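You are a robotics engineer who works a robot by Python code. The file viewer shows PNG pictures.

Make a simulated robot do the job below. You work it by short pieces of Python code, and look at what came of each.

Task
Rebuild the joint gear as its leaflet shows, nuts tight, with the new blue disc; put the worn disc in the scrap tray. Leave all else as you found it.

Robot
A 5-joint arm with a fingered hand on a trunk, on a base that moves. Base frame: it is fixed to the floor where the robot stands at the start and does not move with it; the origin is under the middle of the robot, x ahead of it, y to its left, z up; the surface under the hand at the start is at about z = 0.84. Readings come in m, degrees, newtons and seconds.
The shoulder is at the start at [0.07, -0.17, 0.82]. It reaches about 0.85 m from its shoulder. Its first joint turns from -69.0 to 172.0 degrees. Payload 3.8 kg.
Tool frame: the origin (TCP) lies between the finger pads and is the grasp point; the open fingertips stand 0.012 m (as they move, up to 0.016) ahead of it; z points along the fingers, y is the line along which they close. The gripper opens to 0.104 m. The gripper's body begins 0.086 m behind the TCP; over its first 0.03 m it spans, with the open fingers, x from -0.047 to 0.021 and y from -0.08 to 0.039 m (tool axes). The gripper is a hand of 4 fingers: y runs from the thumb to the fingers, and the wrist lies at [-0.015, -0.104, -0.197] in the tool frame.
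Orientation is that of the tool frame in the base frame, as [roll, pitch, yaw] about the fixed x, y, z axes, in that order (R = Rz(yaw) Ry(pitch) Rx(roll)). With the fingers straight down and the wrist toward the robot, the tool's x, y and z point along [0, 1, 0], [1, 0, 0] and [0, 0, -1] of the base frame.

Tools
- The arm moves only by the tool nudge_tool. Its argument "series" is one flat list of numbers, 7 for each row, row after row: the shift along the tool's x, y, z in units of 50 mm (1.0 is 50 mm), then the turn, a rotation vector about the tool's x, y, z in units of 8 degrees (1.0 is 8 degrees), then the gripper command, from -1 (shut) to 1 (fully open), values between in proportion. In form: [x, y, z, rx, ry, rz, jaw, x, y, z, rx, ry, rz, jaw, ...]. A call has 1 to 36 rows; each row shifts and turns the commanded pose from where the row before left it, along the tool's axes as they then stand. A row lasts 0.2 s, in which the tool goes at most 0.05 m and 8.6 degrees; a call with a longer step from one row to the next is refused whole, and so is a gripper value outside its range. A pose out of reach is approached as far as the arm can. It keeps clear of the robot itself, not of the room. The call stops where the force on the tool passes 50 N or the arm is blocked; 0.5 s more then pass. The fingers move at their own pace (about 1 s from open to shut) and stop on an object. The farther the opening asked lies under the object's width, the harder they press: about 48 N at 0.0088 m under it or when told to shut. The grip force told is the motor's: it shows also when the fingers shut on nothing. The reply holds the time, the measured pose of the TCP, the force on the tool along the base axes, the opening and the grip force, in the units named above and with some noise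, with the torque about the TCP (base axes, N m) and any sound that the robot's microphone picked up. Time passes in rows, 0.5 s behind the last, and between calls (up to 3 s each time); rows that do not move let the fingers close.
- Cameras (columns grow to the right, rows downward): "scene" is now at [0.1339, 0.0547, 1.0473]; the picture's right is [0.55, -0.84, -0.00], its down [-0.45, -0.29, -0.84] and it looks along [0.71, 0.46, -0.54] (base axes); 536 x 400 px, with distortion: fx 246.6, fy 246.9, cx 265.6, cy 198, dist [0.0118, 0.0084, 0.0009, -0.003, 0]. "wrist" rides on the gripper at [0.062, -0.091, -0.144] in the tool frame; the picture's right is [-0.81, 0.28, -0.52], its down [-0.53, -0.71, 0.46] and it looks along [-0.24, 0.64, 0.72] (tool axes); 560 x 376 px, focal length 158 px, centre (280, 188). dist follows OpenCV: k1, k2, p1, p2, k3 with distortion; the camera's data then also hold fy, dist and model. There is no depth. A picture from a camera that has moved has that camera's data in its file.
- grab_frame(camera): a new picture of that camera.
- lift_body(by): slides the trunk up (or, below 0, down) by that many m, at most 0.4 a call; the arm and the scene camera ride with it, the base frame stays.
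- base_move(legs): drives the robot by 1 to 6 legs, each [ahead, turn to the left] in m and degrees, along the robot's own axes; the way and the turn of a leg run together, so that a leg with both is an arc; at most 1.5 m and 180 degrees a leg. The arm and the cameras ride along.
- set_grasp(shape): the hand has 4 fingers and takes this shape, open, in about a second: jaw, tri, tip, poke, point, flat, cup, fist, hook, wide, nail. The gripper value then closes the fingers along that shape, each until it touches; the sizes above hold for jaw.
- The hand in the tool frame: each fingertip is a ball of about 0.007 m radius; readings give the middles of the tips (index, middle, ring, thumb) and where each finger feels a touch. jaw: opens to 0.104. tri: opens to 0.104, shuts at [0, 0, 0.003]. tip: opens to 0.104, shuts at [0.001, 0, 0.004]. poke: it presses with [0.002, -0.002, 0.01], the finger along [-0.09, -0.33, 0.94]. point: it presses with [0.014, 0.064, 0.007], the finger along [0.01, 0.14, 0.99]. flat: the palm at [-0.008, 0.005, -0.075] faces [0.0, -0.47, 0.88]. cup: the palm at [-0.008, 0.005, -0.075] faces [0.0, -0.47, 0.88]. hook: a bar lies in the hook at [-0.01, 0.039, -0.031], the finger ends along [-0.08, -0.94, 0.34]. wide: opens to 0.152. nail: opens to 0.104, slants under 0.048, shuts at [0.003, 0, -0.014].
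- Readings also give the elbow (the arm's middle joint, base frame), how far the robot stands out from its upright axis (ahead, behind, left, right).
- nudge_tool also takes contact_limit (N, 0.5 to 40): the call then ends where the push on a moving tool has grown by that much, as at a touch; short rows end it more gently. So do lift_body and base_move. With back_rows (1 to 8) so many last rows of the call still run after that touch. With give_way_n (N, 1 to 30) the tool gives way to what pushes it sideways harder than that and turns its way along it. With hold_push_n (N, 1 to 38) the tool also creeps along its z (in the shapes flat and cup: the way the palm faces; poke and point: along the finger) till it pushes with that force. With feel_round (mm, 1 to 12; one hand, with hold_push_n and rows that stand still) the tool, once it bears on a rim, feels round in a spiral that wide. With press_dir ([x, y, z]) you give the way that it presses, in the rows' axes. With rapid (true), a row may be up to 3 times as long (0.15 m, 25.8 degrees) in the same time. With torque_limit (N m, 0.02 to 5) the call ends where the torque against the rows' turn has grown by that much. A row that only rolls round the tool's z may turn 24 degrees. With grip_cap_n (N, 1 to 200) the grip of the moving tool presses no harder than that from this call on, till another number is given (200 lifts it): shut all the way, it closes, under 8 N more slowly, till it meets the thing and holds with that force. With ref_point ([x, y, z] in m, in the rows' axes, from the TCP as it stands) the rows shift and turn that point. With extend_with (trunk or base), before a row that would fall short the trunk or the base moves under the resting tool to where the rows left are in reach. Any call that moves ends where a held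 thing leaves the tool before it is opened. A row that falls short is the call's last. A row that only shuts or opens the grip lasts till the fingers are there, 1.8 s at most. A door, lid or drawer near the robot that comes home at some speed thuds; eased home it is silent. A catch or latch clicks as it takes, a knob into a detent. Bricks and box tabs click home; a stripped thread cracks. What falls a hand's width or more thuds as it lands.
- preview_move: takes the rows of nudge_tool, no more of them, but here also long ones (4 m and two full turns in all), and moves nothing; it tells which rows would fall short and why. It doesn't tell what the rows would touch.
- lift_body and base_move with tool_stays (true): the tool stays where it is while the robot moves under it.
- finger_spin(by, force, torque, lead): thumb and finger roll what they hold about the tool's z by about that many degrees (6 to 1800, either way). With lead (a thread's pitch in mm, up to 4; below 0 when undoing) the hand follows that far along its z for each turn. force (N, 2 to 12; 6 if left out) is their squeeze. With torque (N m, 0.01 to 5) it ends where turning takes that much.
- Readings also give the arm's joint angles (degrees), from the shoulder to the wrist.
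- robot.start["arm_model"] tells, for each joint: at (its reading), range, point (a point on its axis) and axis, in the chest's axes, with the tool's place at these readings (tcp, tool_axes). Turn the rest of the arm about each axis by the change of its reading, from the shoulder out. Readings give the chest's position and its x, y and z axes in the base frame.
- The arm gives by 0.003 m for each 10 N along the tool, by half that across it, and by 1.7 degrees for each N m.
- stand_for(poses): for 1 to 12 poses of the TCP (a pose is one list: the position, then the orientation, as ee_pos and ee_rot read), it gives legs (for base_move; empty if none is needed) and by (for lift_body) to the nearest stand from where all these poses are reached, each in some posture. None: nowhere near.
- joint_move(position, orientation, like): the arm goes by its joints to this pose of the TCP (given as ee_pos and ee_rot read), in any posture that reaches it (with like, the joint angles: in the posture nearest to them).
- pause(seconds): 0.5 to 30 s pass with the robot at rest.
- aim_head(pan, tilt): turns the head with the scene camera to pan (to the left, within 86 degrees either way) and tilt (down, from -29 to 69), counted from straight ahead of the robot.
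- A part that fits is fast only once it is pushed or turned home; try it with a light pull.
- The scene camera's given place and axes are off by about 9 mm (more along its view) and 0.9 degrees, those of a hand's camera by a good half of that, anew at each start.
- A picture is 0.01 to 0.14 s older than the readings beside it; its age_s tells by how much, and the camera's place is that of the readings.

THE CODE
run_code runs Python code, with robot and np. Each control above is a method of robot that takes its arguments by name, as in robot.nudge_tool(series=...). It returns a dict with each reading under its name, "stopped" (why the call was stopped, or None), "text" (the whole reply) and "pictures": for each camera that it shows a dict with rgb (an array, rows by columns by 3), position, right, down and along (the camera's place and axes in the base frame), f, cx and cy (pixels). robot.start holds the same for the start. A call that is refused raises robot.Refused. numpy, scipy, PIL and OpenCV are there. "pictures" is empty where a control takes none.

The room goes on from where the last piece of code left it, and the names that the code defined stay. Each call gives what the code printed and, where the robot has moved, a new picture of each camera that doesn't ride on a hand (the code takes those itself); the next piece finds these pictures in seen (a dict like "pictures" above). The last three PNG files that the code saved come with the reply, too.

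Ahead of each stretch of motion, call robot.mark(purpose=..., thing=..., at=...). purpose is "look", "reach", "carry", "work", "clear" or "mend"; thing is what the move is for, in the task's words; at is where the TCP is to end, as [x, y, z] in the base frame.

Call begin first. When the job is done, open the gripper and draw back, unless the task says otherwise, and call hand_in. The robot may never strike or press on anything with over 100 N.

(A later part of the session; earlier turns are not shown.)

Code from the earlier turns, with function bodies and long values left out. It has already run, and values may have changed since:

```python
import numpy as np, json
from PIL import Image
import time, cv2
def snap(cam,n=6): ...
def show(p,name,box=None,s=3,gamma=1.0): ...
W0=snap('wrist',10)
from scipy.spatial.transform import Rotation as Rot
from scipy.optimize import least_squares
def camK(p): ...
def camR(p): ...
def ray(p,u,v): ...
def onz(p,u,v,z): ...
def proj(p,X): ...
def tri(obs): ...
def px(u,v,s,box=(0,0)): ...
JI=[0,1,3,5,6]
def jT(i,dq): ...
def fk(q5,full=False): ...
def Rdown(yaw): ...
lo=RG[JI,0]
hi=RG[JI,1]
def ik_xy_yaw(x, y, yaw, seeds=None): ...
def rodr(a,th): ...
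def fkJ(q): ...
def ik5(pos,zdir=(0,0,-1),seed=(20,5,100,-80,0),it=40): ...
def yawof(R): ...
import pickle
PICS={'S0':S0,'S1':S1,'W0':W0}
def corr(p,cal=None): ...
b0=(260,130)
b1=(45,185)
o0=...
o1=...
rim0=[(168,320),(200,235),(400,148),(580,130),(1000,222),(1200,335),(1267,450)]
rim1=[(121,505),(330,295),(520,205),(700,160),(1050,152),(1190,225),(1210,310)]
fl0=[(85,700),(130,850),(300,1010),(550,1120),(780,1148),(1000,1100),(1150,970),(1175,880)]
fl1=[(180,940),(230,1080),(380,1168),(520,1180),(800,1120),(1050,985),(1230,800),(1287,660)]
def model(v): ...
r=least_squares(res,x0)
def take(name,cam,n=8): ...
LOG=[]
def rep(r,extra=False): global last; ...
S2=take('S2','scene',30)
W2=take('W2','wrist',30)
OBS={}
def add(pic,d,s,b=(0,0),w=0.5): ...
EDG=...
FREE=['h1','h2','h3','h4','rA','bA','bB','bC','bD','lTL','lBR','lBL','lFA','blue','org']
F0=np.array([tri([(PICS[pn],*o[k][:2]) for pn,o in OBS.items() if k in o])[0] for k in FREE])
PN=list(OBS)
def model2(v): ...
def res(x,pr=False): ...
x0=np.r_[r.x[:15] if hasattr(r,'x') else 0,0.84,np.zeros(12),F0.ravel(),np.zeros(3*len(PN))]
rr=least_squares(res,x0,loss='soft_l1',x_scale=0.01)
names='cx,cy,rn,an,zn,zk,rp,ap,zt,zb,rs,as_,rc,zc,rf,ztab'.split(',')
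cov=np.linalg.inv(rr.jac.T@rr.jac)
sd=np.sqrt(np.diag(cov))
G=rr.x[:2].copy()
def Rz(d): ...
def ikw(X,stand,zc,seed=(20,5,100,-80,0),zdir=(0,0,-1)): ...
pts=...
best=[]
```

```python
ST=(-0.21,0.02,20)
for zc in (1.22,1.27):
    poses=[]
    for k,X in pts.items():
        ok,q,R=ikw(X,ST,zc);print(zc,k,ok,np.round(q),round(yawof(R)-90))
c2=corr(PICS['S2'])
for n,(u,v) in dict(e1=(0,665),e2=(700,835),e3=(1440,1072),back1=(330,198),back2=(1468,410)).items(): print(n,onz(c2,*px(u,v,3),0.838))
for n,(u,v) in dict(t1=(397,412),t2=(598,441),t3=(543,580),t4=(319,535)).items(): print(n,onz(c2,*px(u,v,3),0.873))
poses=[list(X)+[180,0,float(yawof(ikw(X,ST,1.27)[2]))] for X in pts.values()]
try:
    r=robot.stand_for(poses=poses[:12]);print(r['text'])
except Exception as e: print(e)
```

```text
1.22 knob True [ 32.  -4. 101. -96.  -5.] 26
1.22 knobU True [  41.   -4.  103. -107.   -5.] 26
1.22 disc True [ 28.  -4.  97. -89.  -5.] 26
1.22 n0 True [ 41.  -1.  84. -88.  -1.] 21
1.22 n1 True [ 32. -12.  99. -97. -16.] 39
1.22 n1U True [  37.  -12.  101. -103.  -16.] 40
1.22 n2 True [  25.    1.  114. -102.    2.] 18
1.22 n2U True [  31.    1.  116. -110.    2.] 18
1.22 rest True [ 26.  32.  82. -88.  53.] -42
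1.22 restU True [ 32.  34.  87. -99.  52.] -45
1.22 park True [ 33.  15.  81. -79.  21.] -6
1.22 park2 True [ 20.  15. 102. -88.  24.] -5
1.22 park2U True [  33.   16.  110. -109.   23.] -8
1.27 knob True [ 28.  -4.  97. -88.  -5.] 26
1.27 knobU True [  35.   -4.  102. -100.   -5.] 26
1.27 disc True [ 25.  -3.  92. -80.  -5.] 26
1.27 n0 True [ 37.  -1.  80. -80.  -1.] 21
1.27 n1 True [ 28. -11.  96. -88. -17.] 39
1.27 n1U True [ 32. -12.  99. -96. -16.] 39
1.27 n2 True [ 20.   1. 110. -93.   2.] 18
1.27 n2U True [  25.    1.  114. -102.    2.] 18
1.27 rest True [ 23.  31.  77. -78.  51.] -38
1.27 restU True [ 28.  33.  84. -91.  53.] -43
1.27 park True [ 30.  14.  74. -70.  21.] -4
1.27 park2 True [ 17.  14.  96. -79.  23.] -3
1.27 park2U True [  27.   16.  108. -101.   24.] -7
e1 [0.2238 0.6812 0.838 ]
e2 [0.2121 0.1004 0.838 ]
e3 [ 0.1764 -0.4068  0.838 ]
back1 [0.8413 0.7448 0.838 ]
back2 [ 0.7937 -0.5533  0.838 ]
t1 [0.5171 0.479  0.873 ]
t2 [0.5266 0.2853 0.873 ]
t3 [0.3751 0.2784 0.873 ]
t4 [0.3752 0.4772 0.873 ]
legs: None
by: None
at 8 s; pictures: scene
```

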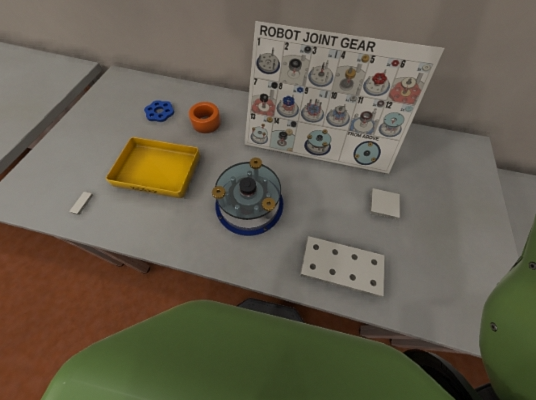

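```python
robot.mark(purpose='reach',thing='knob of the joint gear',at=[0.366,0.183,1.468])
rep(robot.base_move(legs=[[-0.21,-11],[0,31]]),True)
rep(robot.aim_head(pan=-18,tilt=45))
S3=take('S3','scene',16);W3=take('W3','wrist',16)
show(S3,'a.png',gamma=0.8);show(W3,'b.png',s=2.5)
```

```text
t 11.3 pos [0.3669, 0.181, 1.4675] rot [179.9, 0.1, 109.6] F [0.3, 0.4, -0.2] M [0.0, 0.01, -0.02] gap 0.1038 grip 0.1 stopped: None
    clock: 11.3
    ee_pos: [0.3669, 0.181, 1.4675]
    ee_rot: [179.9, 0.1, 109.6]
    wrist_force: [0.3, 0.4, -0.2]
    moment: [0.0, 0.01, -0.02]
    finger_gap: 0.1038
    grasp_force: 0.1
    shape: jaw
    fingertips: [[0.0067, 0.0577, 0.0026], [-0.0113, 0.0587, 0.0038], [-0.028, 0.0586, -0.0003], [-0.0003, -0.059, 0.0025]]
    joint angles: [127.8, -10.4, 0.0, 19.2, 0.0, -109.8, 10.4]
    elbow: [0.1229, 0.0256, 1.4444]
    trunk travel left (down, up): [-0.671, 0.269]
    robot x, y, heading: [-0.2086, 0.0182, 19.6]
    stands out: [0.673, 0.272, 0.309, 0.309]
    chest position: [-0.2092, 0.0194, 1.2191]
    chest axes: [[0.9412, 0.3378, -0.0003], [-0.3378, 0.9412, -0.0002], [0.0002, 0.0002, 1.0]]
    head pan, tilt: [12.1, 60.0]
t 12.7 pos [0.368, 0.1819, 1.4683] rot [179.9, 0.1, 109.6] F [-0.3, -0.2, -0.4] M [-0.02, -0.05, -0.02] gap 0.1038 grip 0.0 stopped: None
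    joint angles: [127.8, -10.4, 0.0, 19.1, 0.0, -109.8, 10.5]
    chest position: [-0.2093, 0.019, 1.2191]
at 13 s; pictures: scene, a.png, b.png
```

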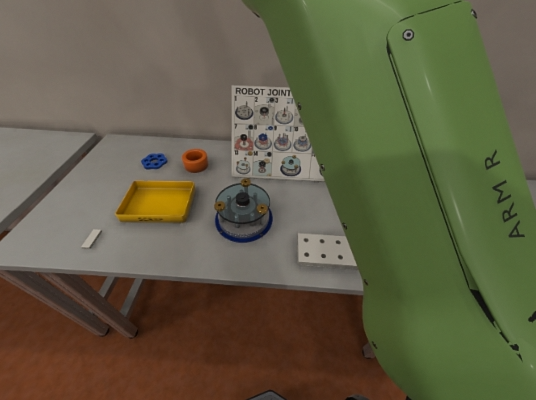

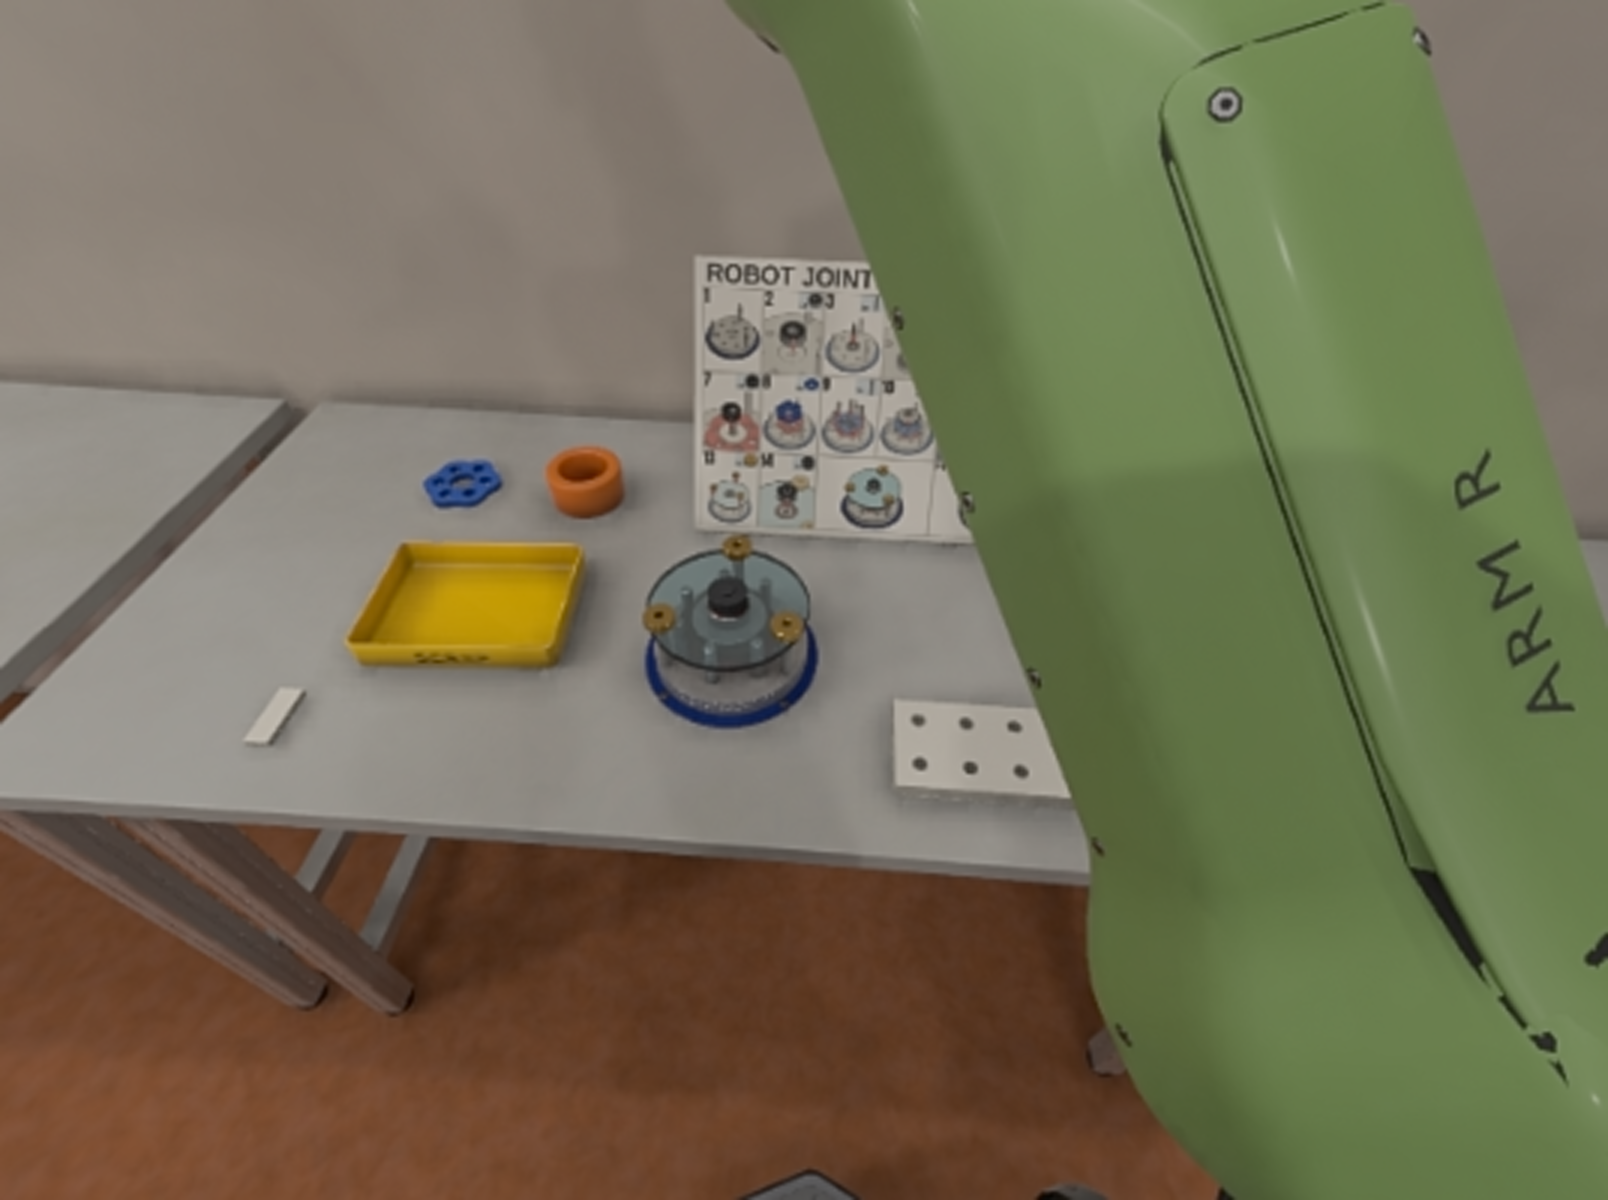

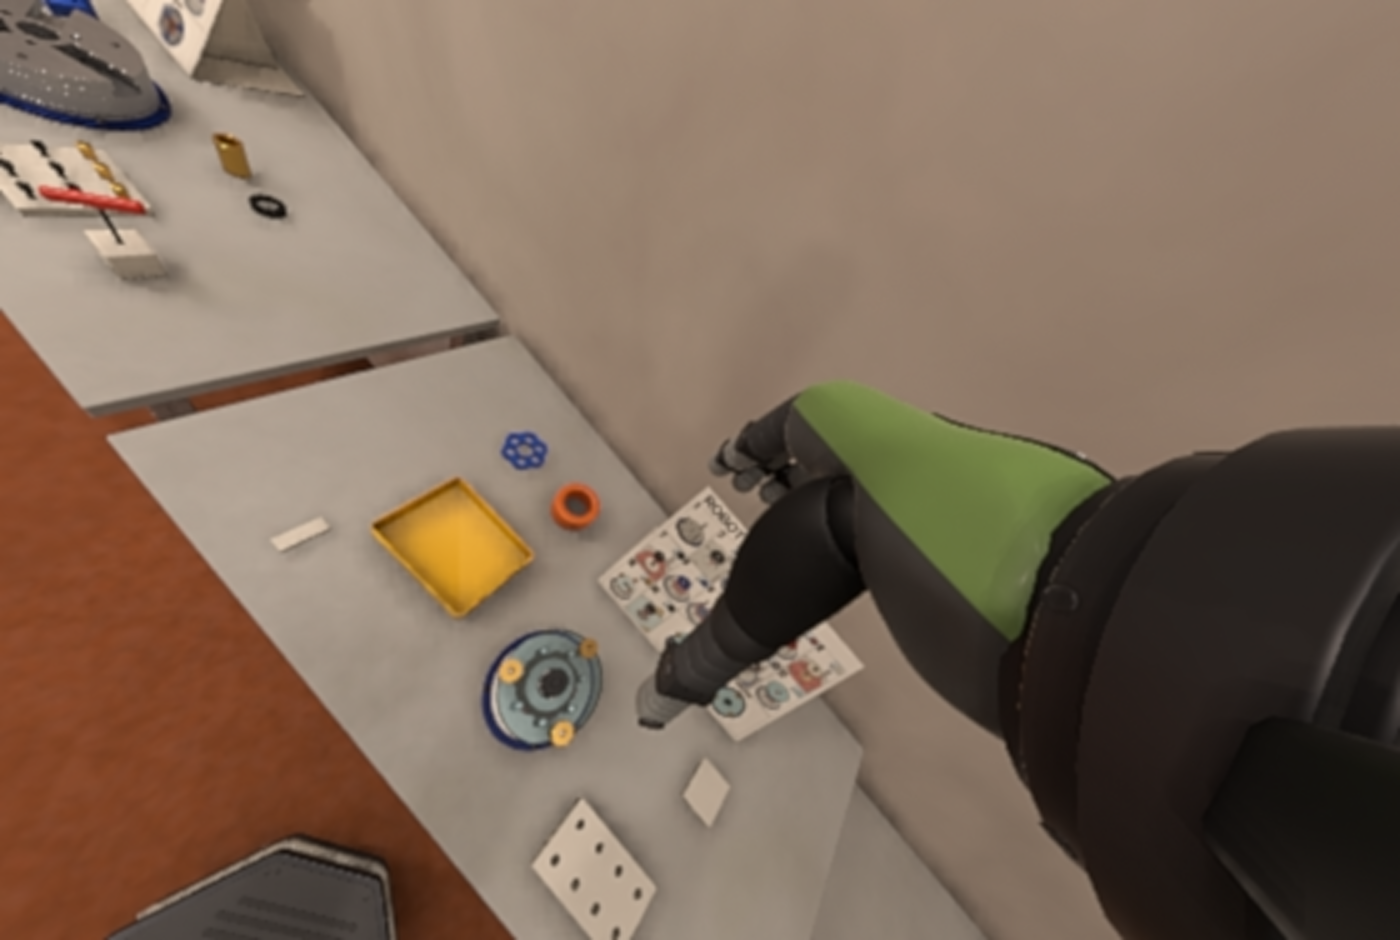

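```python
def stand_now(r=None):
    r=r or last
    ca=np.array(r['chest axes']) if 'chest axes' in r else None
    return r
print([k for k in last])
ST=(-0.2092,0.0192,19.74);ZC=1.219
X=[G[0],G[1],1.02]
ok,q,R=ikw(X,ST,ZC);print(ok,q,yawof(R))
robot.mark(purpose='reach',thing='knob of the joint gear',at=[float(G[0]),float(G[1]),0.925])
rep(robot.set_grasp(shape='tri'));print(last['fingertips'])
rep(robot.joint_move(position=[float(a) for a in X],orientation=[180,0,float(yawof(R))],like=[float(a) for a in (q[0],q[1],0,q[2],0,q[3],q[4])]),True)
S4=take('S4','scene',16);W4=take('W4','wrist',16)
show(S4,'a.png',gamma=0.8);show(W4,'b.png',s=2.5)
```

```text
['stopped', 'text', 'clock', 'ee_pos', 'ee_rot', 'wrist_force', 'moment', 'finger_gap', 'grasp_force', 'shape', 'fingertips', 'joint angles', 'elbow', 'trunk travel left (down, up)', 'robot x, y, heading', 'stands out', 'chest position', 'chest axes', 'head pan, tilt', 'pictures']
True [  43.8397   -4.3132  103.2164 -110.2496   -5.1719] 116.86688394363564
t 13.6 pos [0.368, 0.182, 1.4683] rot [179.9, 0.1, 109.6] F [0.5, 0.3, 0.4] M [-0.01, 0.01, -0.02] gap 0.1022 grip 0.0 stopped: None
    joint angles: [127.8, -10.4, 0.0, 19.1, 0.0, -109.8, 10.5]
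    chest position: [-0.2094, 0.0191, 1.2191]
[[0.0072, 0.0577, 0.0028], [-0.0094, 0.059, 0.0037], [-0.025, -0.0073, -0.0516], [-0.0003, -0.059, 0.0025]]
t 17.5 pos [0.4025, 0.1118, 1.0205] rot [-180.0, 0.0, 116.8] F [-0.1, 0.5, 0.9] M [-0.04, 0.0, 0.02] gap 0.1022 grip 0.1 stopped: None
    clock: 17.5
    ee_pos: [0.4025, 0.1118, 1.0205]
    ee_rot: [-180.0, 0.0, 116.8]
    wrist_force: [-0.1, 0.5, 0.9]
    moment: [-0.04, 0.0, 0.02]
    finger_gap: 0.1022
    grasp_force: 0.1
    shape: tri
    fingertips: [[0.0072, 0.0577, 0.0028], [-0.0094, 0.059, 0.0037], [-0.0251, -0.0068, -0.055], [0.0007, -0.0599, 0.0021]]
    joint angles: [43.8, -4.2, 0.0, 103.4, 0.0, -110.4, -5.0]
    elbow: [0.1484, -0.008, 0.9966]
    trunk travel left (down, up): [-0.671, 0.269]
    robot x, y, heading: [-0.2086, 0.0182, 19.6]
    stands out: [0.684, 0.272, 0.309, 0.309]
    chest position: [-0.2093, 0.019, 1.2191]
    chest axes: [[0.9413, 0.3377, 0.0], [-0.3377, 0.9413, 0.0001], [0.0001, -0.0001, 1.0]]
    head pan, tilt: [-18.0, 45.1]
at 17 s; pictures: scene, a.png, b.png
```

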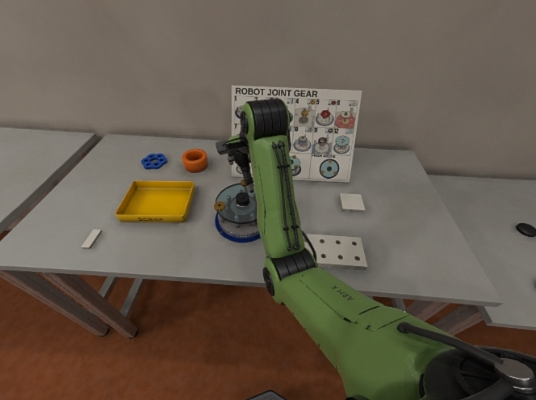

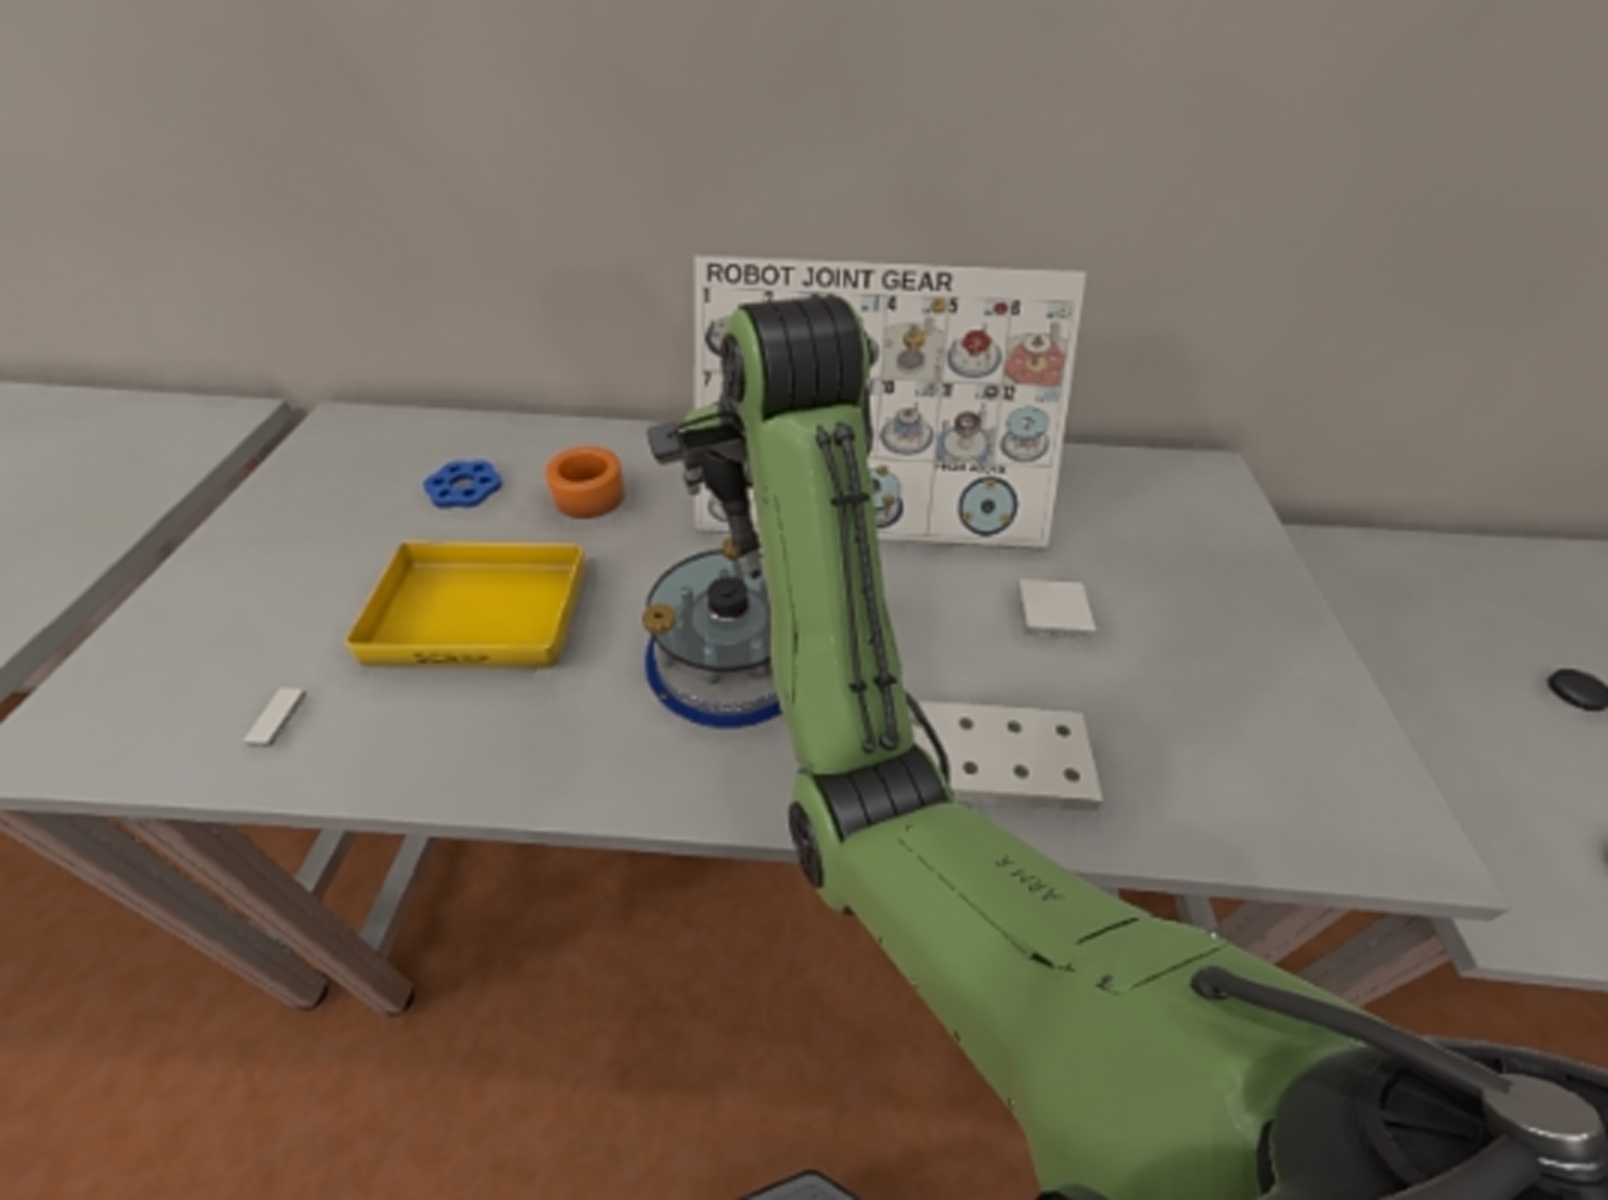

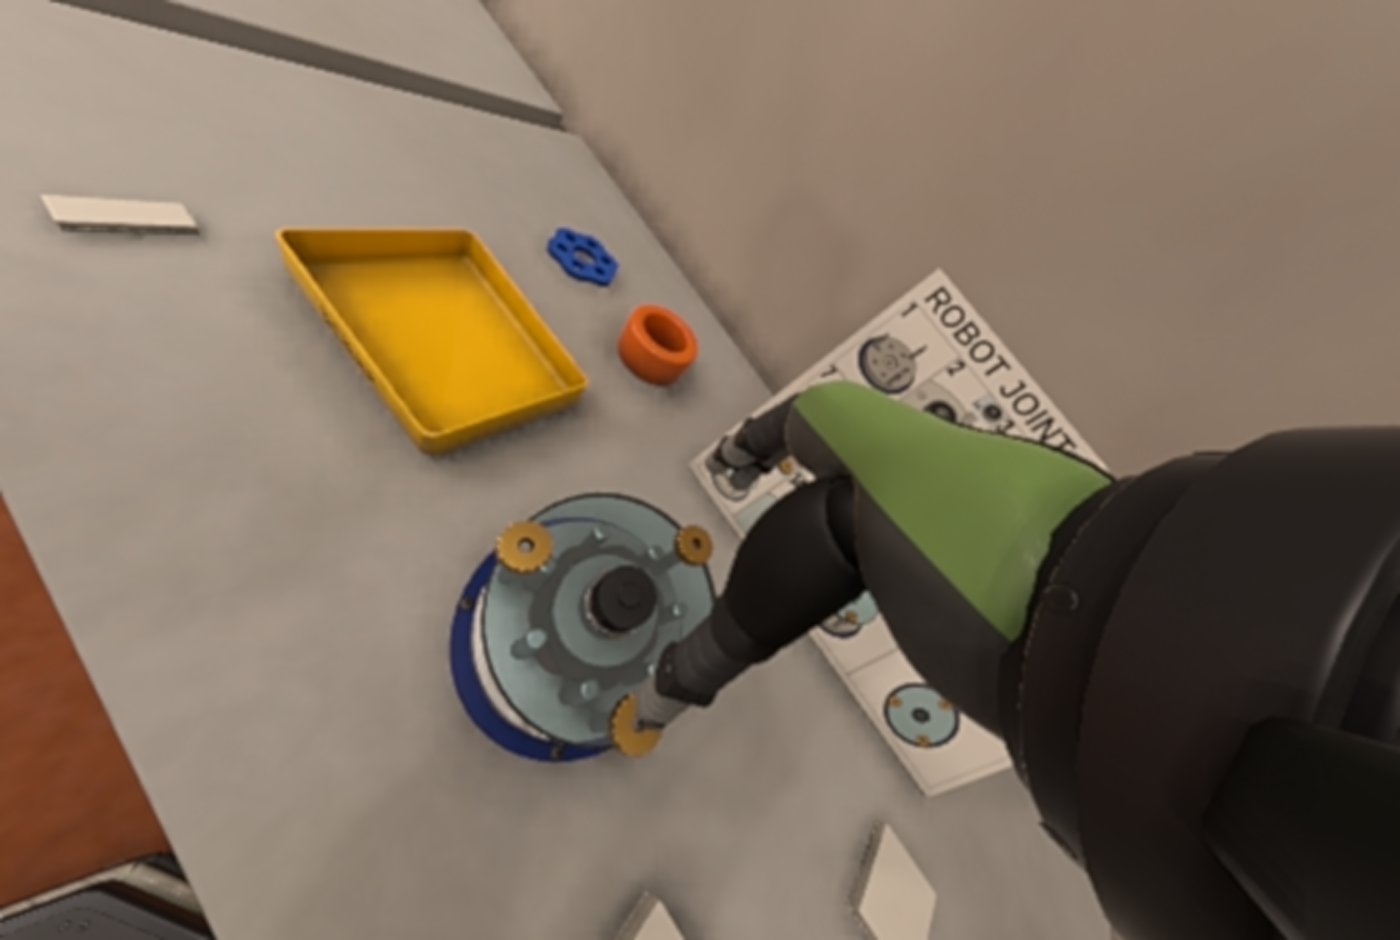

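```python
def circ(c,r,z,n=72,a0=0,a1=360):
    a=np.radians(np.linspace(a0,a1,n));return np.c_[c[0]+r*np.cos(a),c[1]+r*np.sin(a),np.full(n,z)]
def ov(p,name,box,s,curves=(),pts=(),gamma=0.8,cal=None,grid=False):
    c=corr(p,cal)
    a=np.clip(p['rgb'],0,255)[box[1]:box[3],box[0]:box[2]];a=255*(a/255.)**gamma
    a=np.clip(cv2.resize(a.astype(np.float32),None,fx=s,fy=s,interpolation=cv2.INTER_CUBIC),0,255).astype(np.uint8).copy()
    f=lambda X:(proj(c,X)-box[:2]+.5)*s-.5
    for C in curves:
        for u in f(C): cv2.circle(a,(int(round(u[0])),int(round(u[1]))),1,(0,255,0),-1)
    for X in pts:
        u=f(X)[0];cv2.drawMarker(a,(int(round(u[0])),int(round(u[1]))),(255,0,255),cv2.MARKER_CROSS,9,1)
    if name: Image.fromarray(a).save(name)
    return a
def toolT(r=None):
    r=r or last
    return np.array(r['ee_pos']),Rot.from_euler('xyz',r['ee_rot'],degrees=True).as_matrix()
V=rr.x[:16].copy();P=model2(V)
p_,R_=toolT();tips=[p_+R_@np.array(t) for t in last['fingertips']]
cur=[circ(G,V[12],V[13],120),circ(G,V[14],V[15],120)]+[circ(P['n%d'%i],0.015,V[4],30) for i in range(3)]+[circ(G,0.0175,0.9325,36)]
ov(W4,'a.png',(170,165,320,315),9,cur,[P[k] for k in P if k[0] in 'nkts']+tips)
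ov(W3,'b.png',(180,240,290,376),9,cur,[P[k] for k in P if k[0] in 'nkts'])
ov(S3,'c.png',(205,170,355,275),9,cur,[P[k] for k in P if k[0] in 'nkts'])
W4['r']=dict(last)
```

```text
at 17 s; pictures: a.png, b.png, c.png
```

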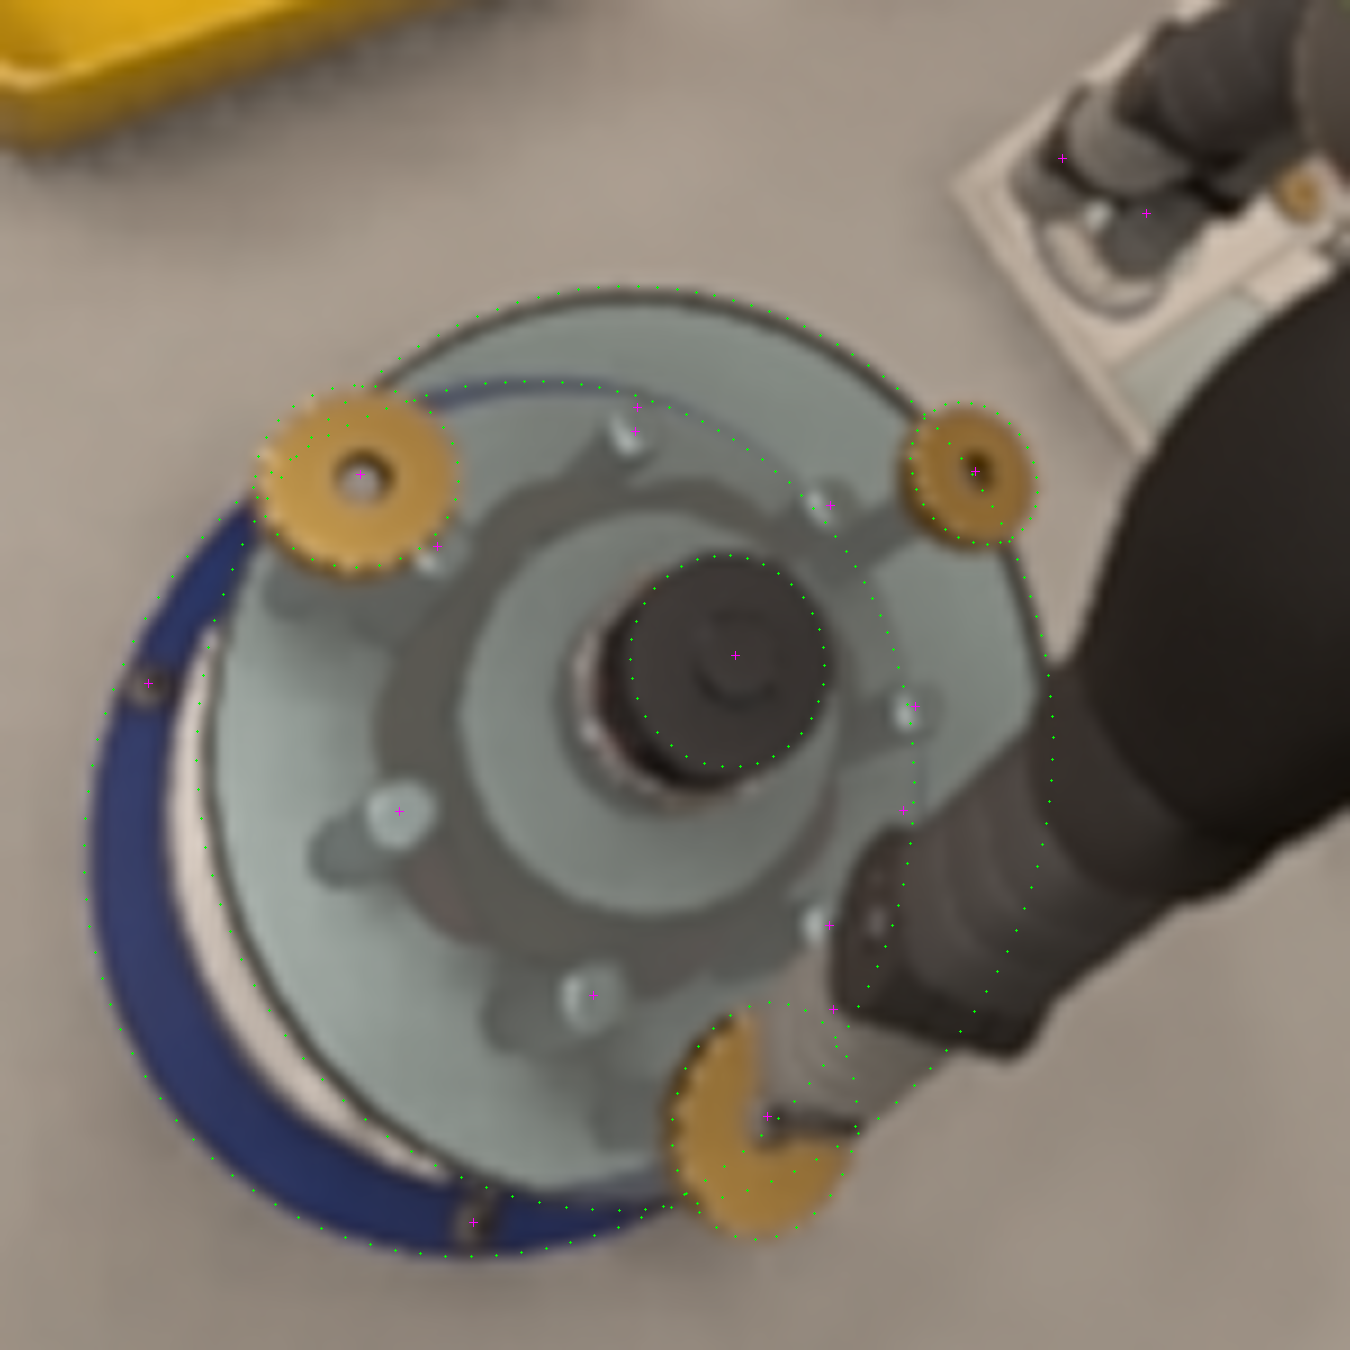

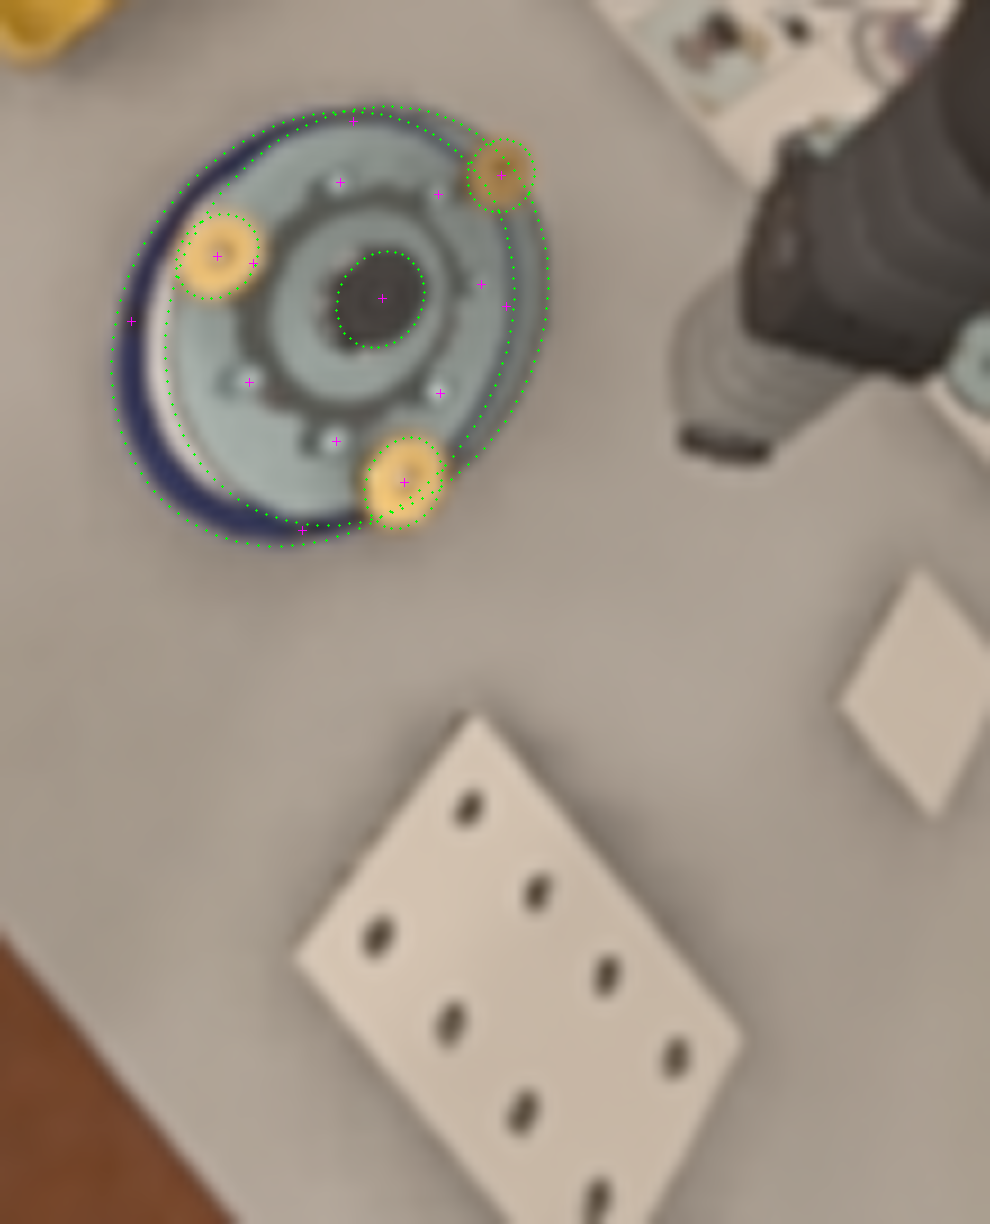

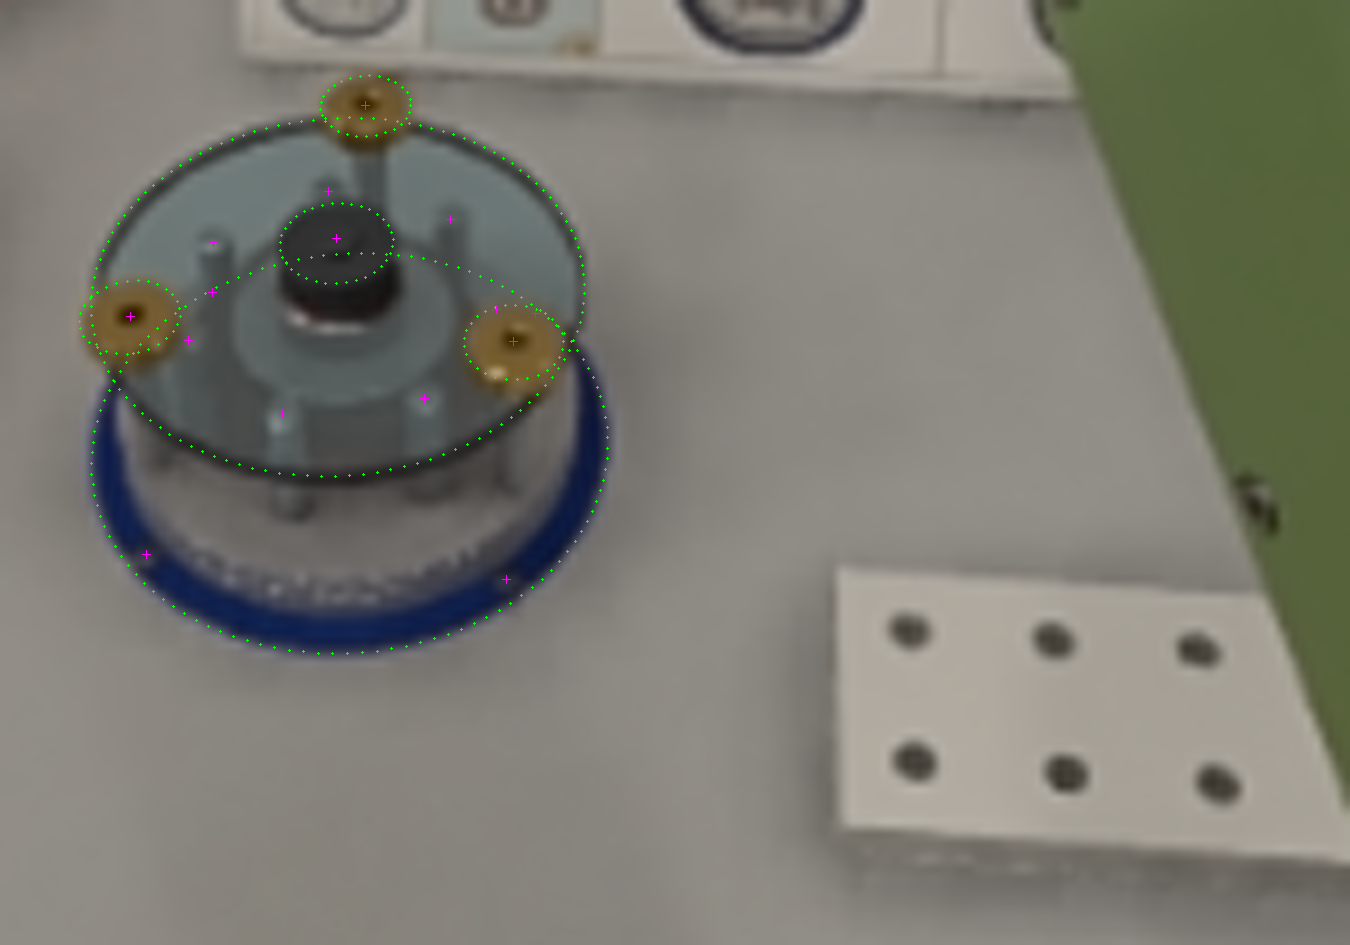

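```python
HE=[]  # camera pose in tool frame samples
def he_add(p,r):
    pos,R=toolT(r);HE.append((R.T@(np.array(p['position'])-pos),R.T@camR(p).T))
he_add(W0,robot.start);he_add(W2,LOG[1]);he_add(W2,LOG[0]);he_add(W3,LOG[2]);he_add(W3,LOG[3]);he_add(W3,LOG[4]);he_add(W4,last)
for a,b in HE:print(a,Rot.from_matrix(b).as_rotvec(degrees=True))
def he():
    return np.mean([a for a,b in HE],0),Rot.from_matrix(np.array([b for a,b in HE])).mean().as_matrix()
def tool_from_cam(p):
    t,Rc=HEF;R=camR(p).T@Rc.T;return np.array(p['position'])-R@t,R
HEF=he();print(HEF[0])
def now():
    p=robot.grab_frame(camera='wrist')['pictures']['wrist'];return tool_from_cam(p)
def eul(R): return Rot.from_matrix(R).as_euler('xyz',degrees=True)
def stand():
    ca=np.array(last['chest axes']);cp=last['chest position']
    return (cp[0],cp[1],np.degrees(np.arctan2(ca[0,1],ca[0,0]))),cp[2]
def qnow(): return np.array(last['joint angles'])[JI]
def natR(X,zdir=(0,0,-1)):
    st,zc=stand();ok,q,R=ikw(X,st,zc,seed=qnow(),zdir=zdir)
    if not ok: raise Exception('unreachable %s %s'%(X,q))
    return R
def g_of(gap,full=0.104): return float(np.clip(2*gap/full-1,-1,1))
def mkrows(poses,start=None):
    p,R=start or now();rows=[]
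    for X,R2,g in poses:
        d=R.T@(np.array(X)-p)/0.05;w=Rot.from_matrix(R.T@R2).as_rotvec(degrees=True)/8
        rows+=[*d,*w,g];p=np.array(X);R=R2
    return [float(a) for a in rows]
def smooth_path(W,rad=0.03):
    W=[np.array(w,float) for w in W];P=[W[0]]
    for i in range(1,len(W)-1):
        a,b,c=W[i-1],W[i],W[i+1];la=np.linalg.norm(b-a);lc=np.linalg.norm(c-b)
        r_=rad[i-1] if hasattr(rad,'__len__') else rad
        A=b+(a-b)/la*min(r_,la*0.5);C=b+(c-b)/lc*min(r_,lc*0.5)
        for t in np.linspace(0,1,9):P.append((1-t)**2*A+2*t*(1-t)*b+t*t*C)
    P.append(W[-1]);P=np.array(P)
    s=np.r_[0,np.cumsum(np.linalg.norm(np.diff(P,axis=0),axis=1))];return P,s
def sample(P,s,vmax=0.035,v0=0.012,v1=0.008,acc=0.009):
    L=s[-1];ss=np.linspace(0,L,400)
    v=np.minimum(vmax,np.minimum(np.sqrt(v0**2+2*acc*ss),np.sqrt(v1**2+2*acc*(L-ss))))
    t=np.r_[0,np.cumsum(np.diff(ss)/(0.5*(v[1:]+v[:-1])))];n=max(1,int(np.ceil(t[-1])))
    sk=np.interp(np.linspace(0,t[-1],n+1)[1:],t,ss)
    return np.c_[[np.interp(sk,s,P[:,k]) for k in range(3)]].T
def plan(W,g,g0=None,rad=0.03,gfrac=(0,0.6),**kw):
    st=now();P,s=smooth_path([st[0]]+list(W),rad);X=sample(P,s,**kw);n=len(X)
    g0=GR if g0 is None else g0
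    poses=[(x,natR(x),g0+(g-g0)*np.clip(((i+1)/n-gfrac[0])/(gfrac[1]-gfrac[0]),0,1)) for i,x in enumerate(X)]
    return mkrows(poses,st)
GR=1.0
def run(rows,**kw):
    global GR
    r=rep(robot.nudge_tool(series=rows,**kw));GR=rows[-1]
    p=r['pictures'].get('wrist') or robot.grab_frame(camera='wrist')['pictures']['wrist']
    he_add(p,r);a,b=tool_from_cam(p);print('    cam-tcp',a,eul(b),'tips',r['fingertips']);return r
def go(W,g=None,nk={},**kw):
    return run(plan(W,GR if g is None else g,**kw),**nk)
def mark(purpose,thing,at): robot.mark(purpose=purpose,thing=thing,at=[round(float(a),4) for a in at])
print(now()[0],eul(now()[1]))
rows=plan([[G[0],G[1],0.96]],g_of(0.055));print(np.array(rows).reshape(-1,7))
print(robot.preview_move(series=rows)['text'])
```

```text
[ 0.0607 -0.091  -0.1432] [-33.4484  48.2717 142.5066]
[ 0.0628 -0.0897 -0.1443] [-33.4018  48.0104 142.5883]
[ 0.0607 -0.0909 -0.1444] [-33.4018  48.0104 142.5883]
[ 0.0605 -0.0913 -0.1431] [-33.3148  48.3288 142.3461]
[ 0.06   -0.0926 -0.1423] [-33.3148  48.3288 142.3461]
[ 0.0599 -0.0927 -0.1423] [-33.3148  48.3288 142.3461]
[ 0.0616 -0.091  -0.1422] [-33.4707  48.2293 142.5908]
[ 0.0609 -0.0913 -0.1431]
[0.4025 0.1124 1.0196] [179.9784   0.0035 116.6606]
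[[ 0.0004 -0.0019  0.2693  0.0027  0.0004 -0.0296  0.6074]
 [ 0.0006 -0.0027  0.3907  0.     -0.      0.0004  0.2147]
 [ 0.0005 -0.0023  0.3316 -0.     -0.      0.0028  0.0577]
 [ 0.0003 -0.0014  0.2013 -0.     -0.      0.0027  0.0577]]
every row is in reach
fingertips at the last pose, as now bent (base frame): [[0.45, 0.146, 0.957], [0.458, 0.131, 0.956], [0.407, 0.087, 1.015], [0.348, 0.085, 0.958]]
at 17 s; pictures: scene
```

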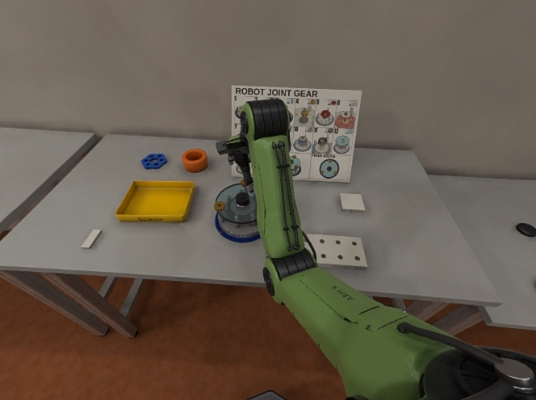

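```python
HEF=(np.array([0.0615,-0.0911,-0.1435]),he()[1])
CMD=(np.array([G[0],G[1],1.02]),Rdown(116.867))
def meas():
    a,b=now();c,d=toolT();return (a+c)/2,Rot.from_matrix(np.array([b,d])).mean().as_matrix()
def mkrows(poses,start=None):
    p,R=start or CMD;rows=[]
    for X,R2,g in poses:
        d=R.T@(np.array(X)-p)/0.05;w=Rot.from_matrix(R.T@R2).as_rotvec(degrees=True)/8
        rows+=[*d,*w,g];p=np.array(X);R=R2
    return [float(a) for a in rows]
def apply_rows(rows,start):
    p,R=start
    for r in np.array(rows).reshape(-1,7):
        p=p+R@r[:3]*0.05;R=R@Rot.from_rotvec(r[3:6]*8,degrees=True).as_matrix()
    return p,R
def plan(W,g,g0=None,rad=0.03,gfrac=(0,0.6),**kw):
    P,s=smooth_path([CMD[0]]+list(W),rad);X=sample(P,s,**kw);n=len(X)
    g0=GR if g0 is None else g0
    poses=[(x,natR(x),g0+(g-g0)*np.clip(((i+1)/n-gfrac[0])/(gfrac[1]-gfrac[0]),0,1)) for i,x in enumerate(X)]
    return mkrows(poses)
def sync(r,exp=None,force=False):
    global CMD
    p=robot.grab_frame(camera='wrist')['pictures']['wrist'];he_add(p,r);a,b=tool_from_cam(p);m=meas()
    if exp is None or force or r['stopped'] or np.linalg.norm(m[0]-exp[0])>0.005: CMD=m;tag='resync'
    else: CMD=exp;tag='kept'
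    print('    cam-tcp',a,np.round(eul(b),2),'| cmd',CMD[0],np.round(eul(CMD[1]),2),tag,'\n    tips',r['fingertips'])
def run(rows,**kw):
    global GR
    exp=apply_rows(rows,CMD)
    r=rep(robot.nudge_tool(series=rows,**kw));GR=rows[-1]
    sync(r,exp,force=any(k in kw for k in('hold_push_n','give_way_n')));return r
def tk(name,cam='wrist',n=12):
    p=take(name,cam,n);p['r']={k:v for k,v in last.items() if k!='pictures'};p['cmd']=CMD;pickle.dump(p,open('pic_%s.pkl'%name,'wb'));return p
def tipsw(p):
    a,R=tool_from_cam(p);return [a+R@np.array(t) for t in p['r']['fingertips']]
go([[G[0],G[1],0.957]],g_of(0.055))
W5=tk('W5')
ov(W5,'a.png',(170,140,350,320),7.5,cur,[P[k] for k in P if k[0] in 'nk']+tipsw(W5))
```

```text
t 18.8 pos [0.4022, 0.1116, 0.9574] rot [-180.0, 0.0, 116.8] F [0.5, -1.0, 0.3] M [-0.03, 0.0, -0.01] gap 0.0509 grip 0.0 stopped: None
    joint angles: [36.1, -4.2, 0.0, 102.2, 0.0, -101.5, -5.6]
    joints allow a turn about the tool's z of: [0.0, 0.0]
    chest position: [-0.2093, 0.0191, 1.2191]
    cam-tcp [0.4021 0.1121 0.9573] [179.91  -0.07 116.65] | cmd [0.4021 0.1123 0.957 ] [180.     0.   116.84] kept 
    tips [[0.008, 0.0333, 0.0048], [-0.0091, 0.0319, 0.0046], [-0.0246, -0.0068, -0.0555], [-0.0001, -0.0302, 0.0025]]
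at 19 s; pictures: scene, a.png
```

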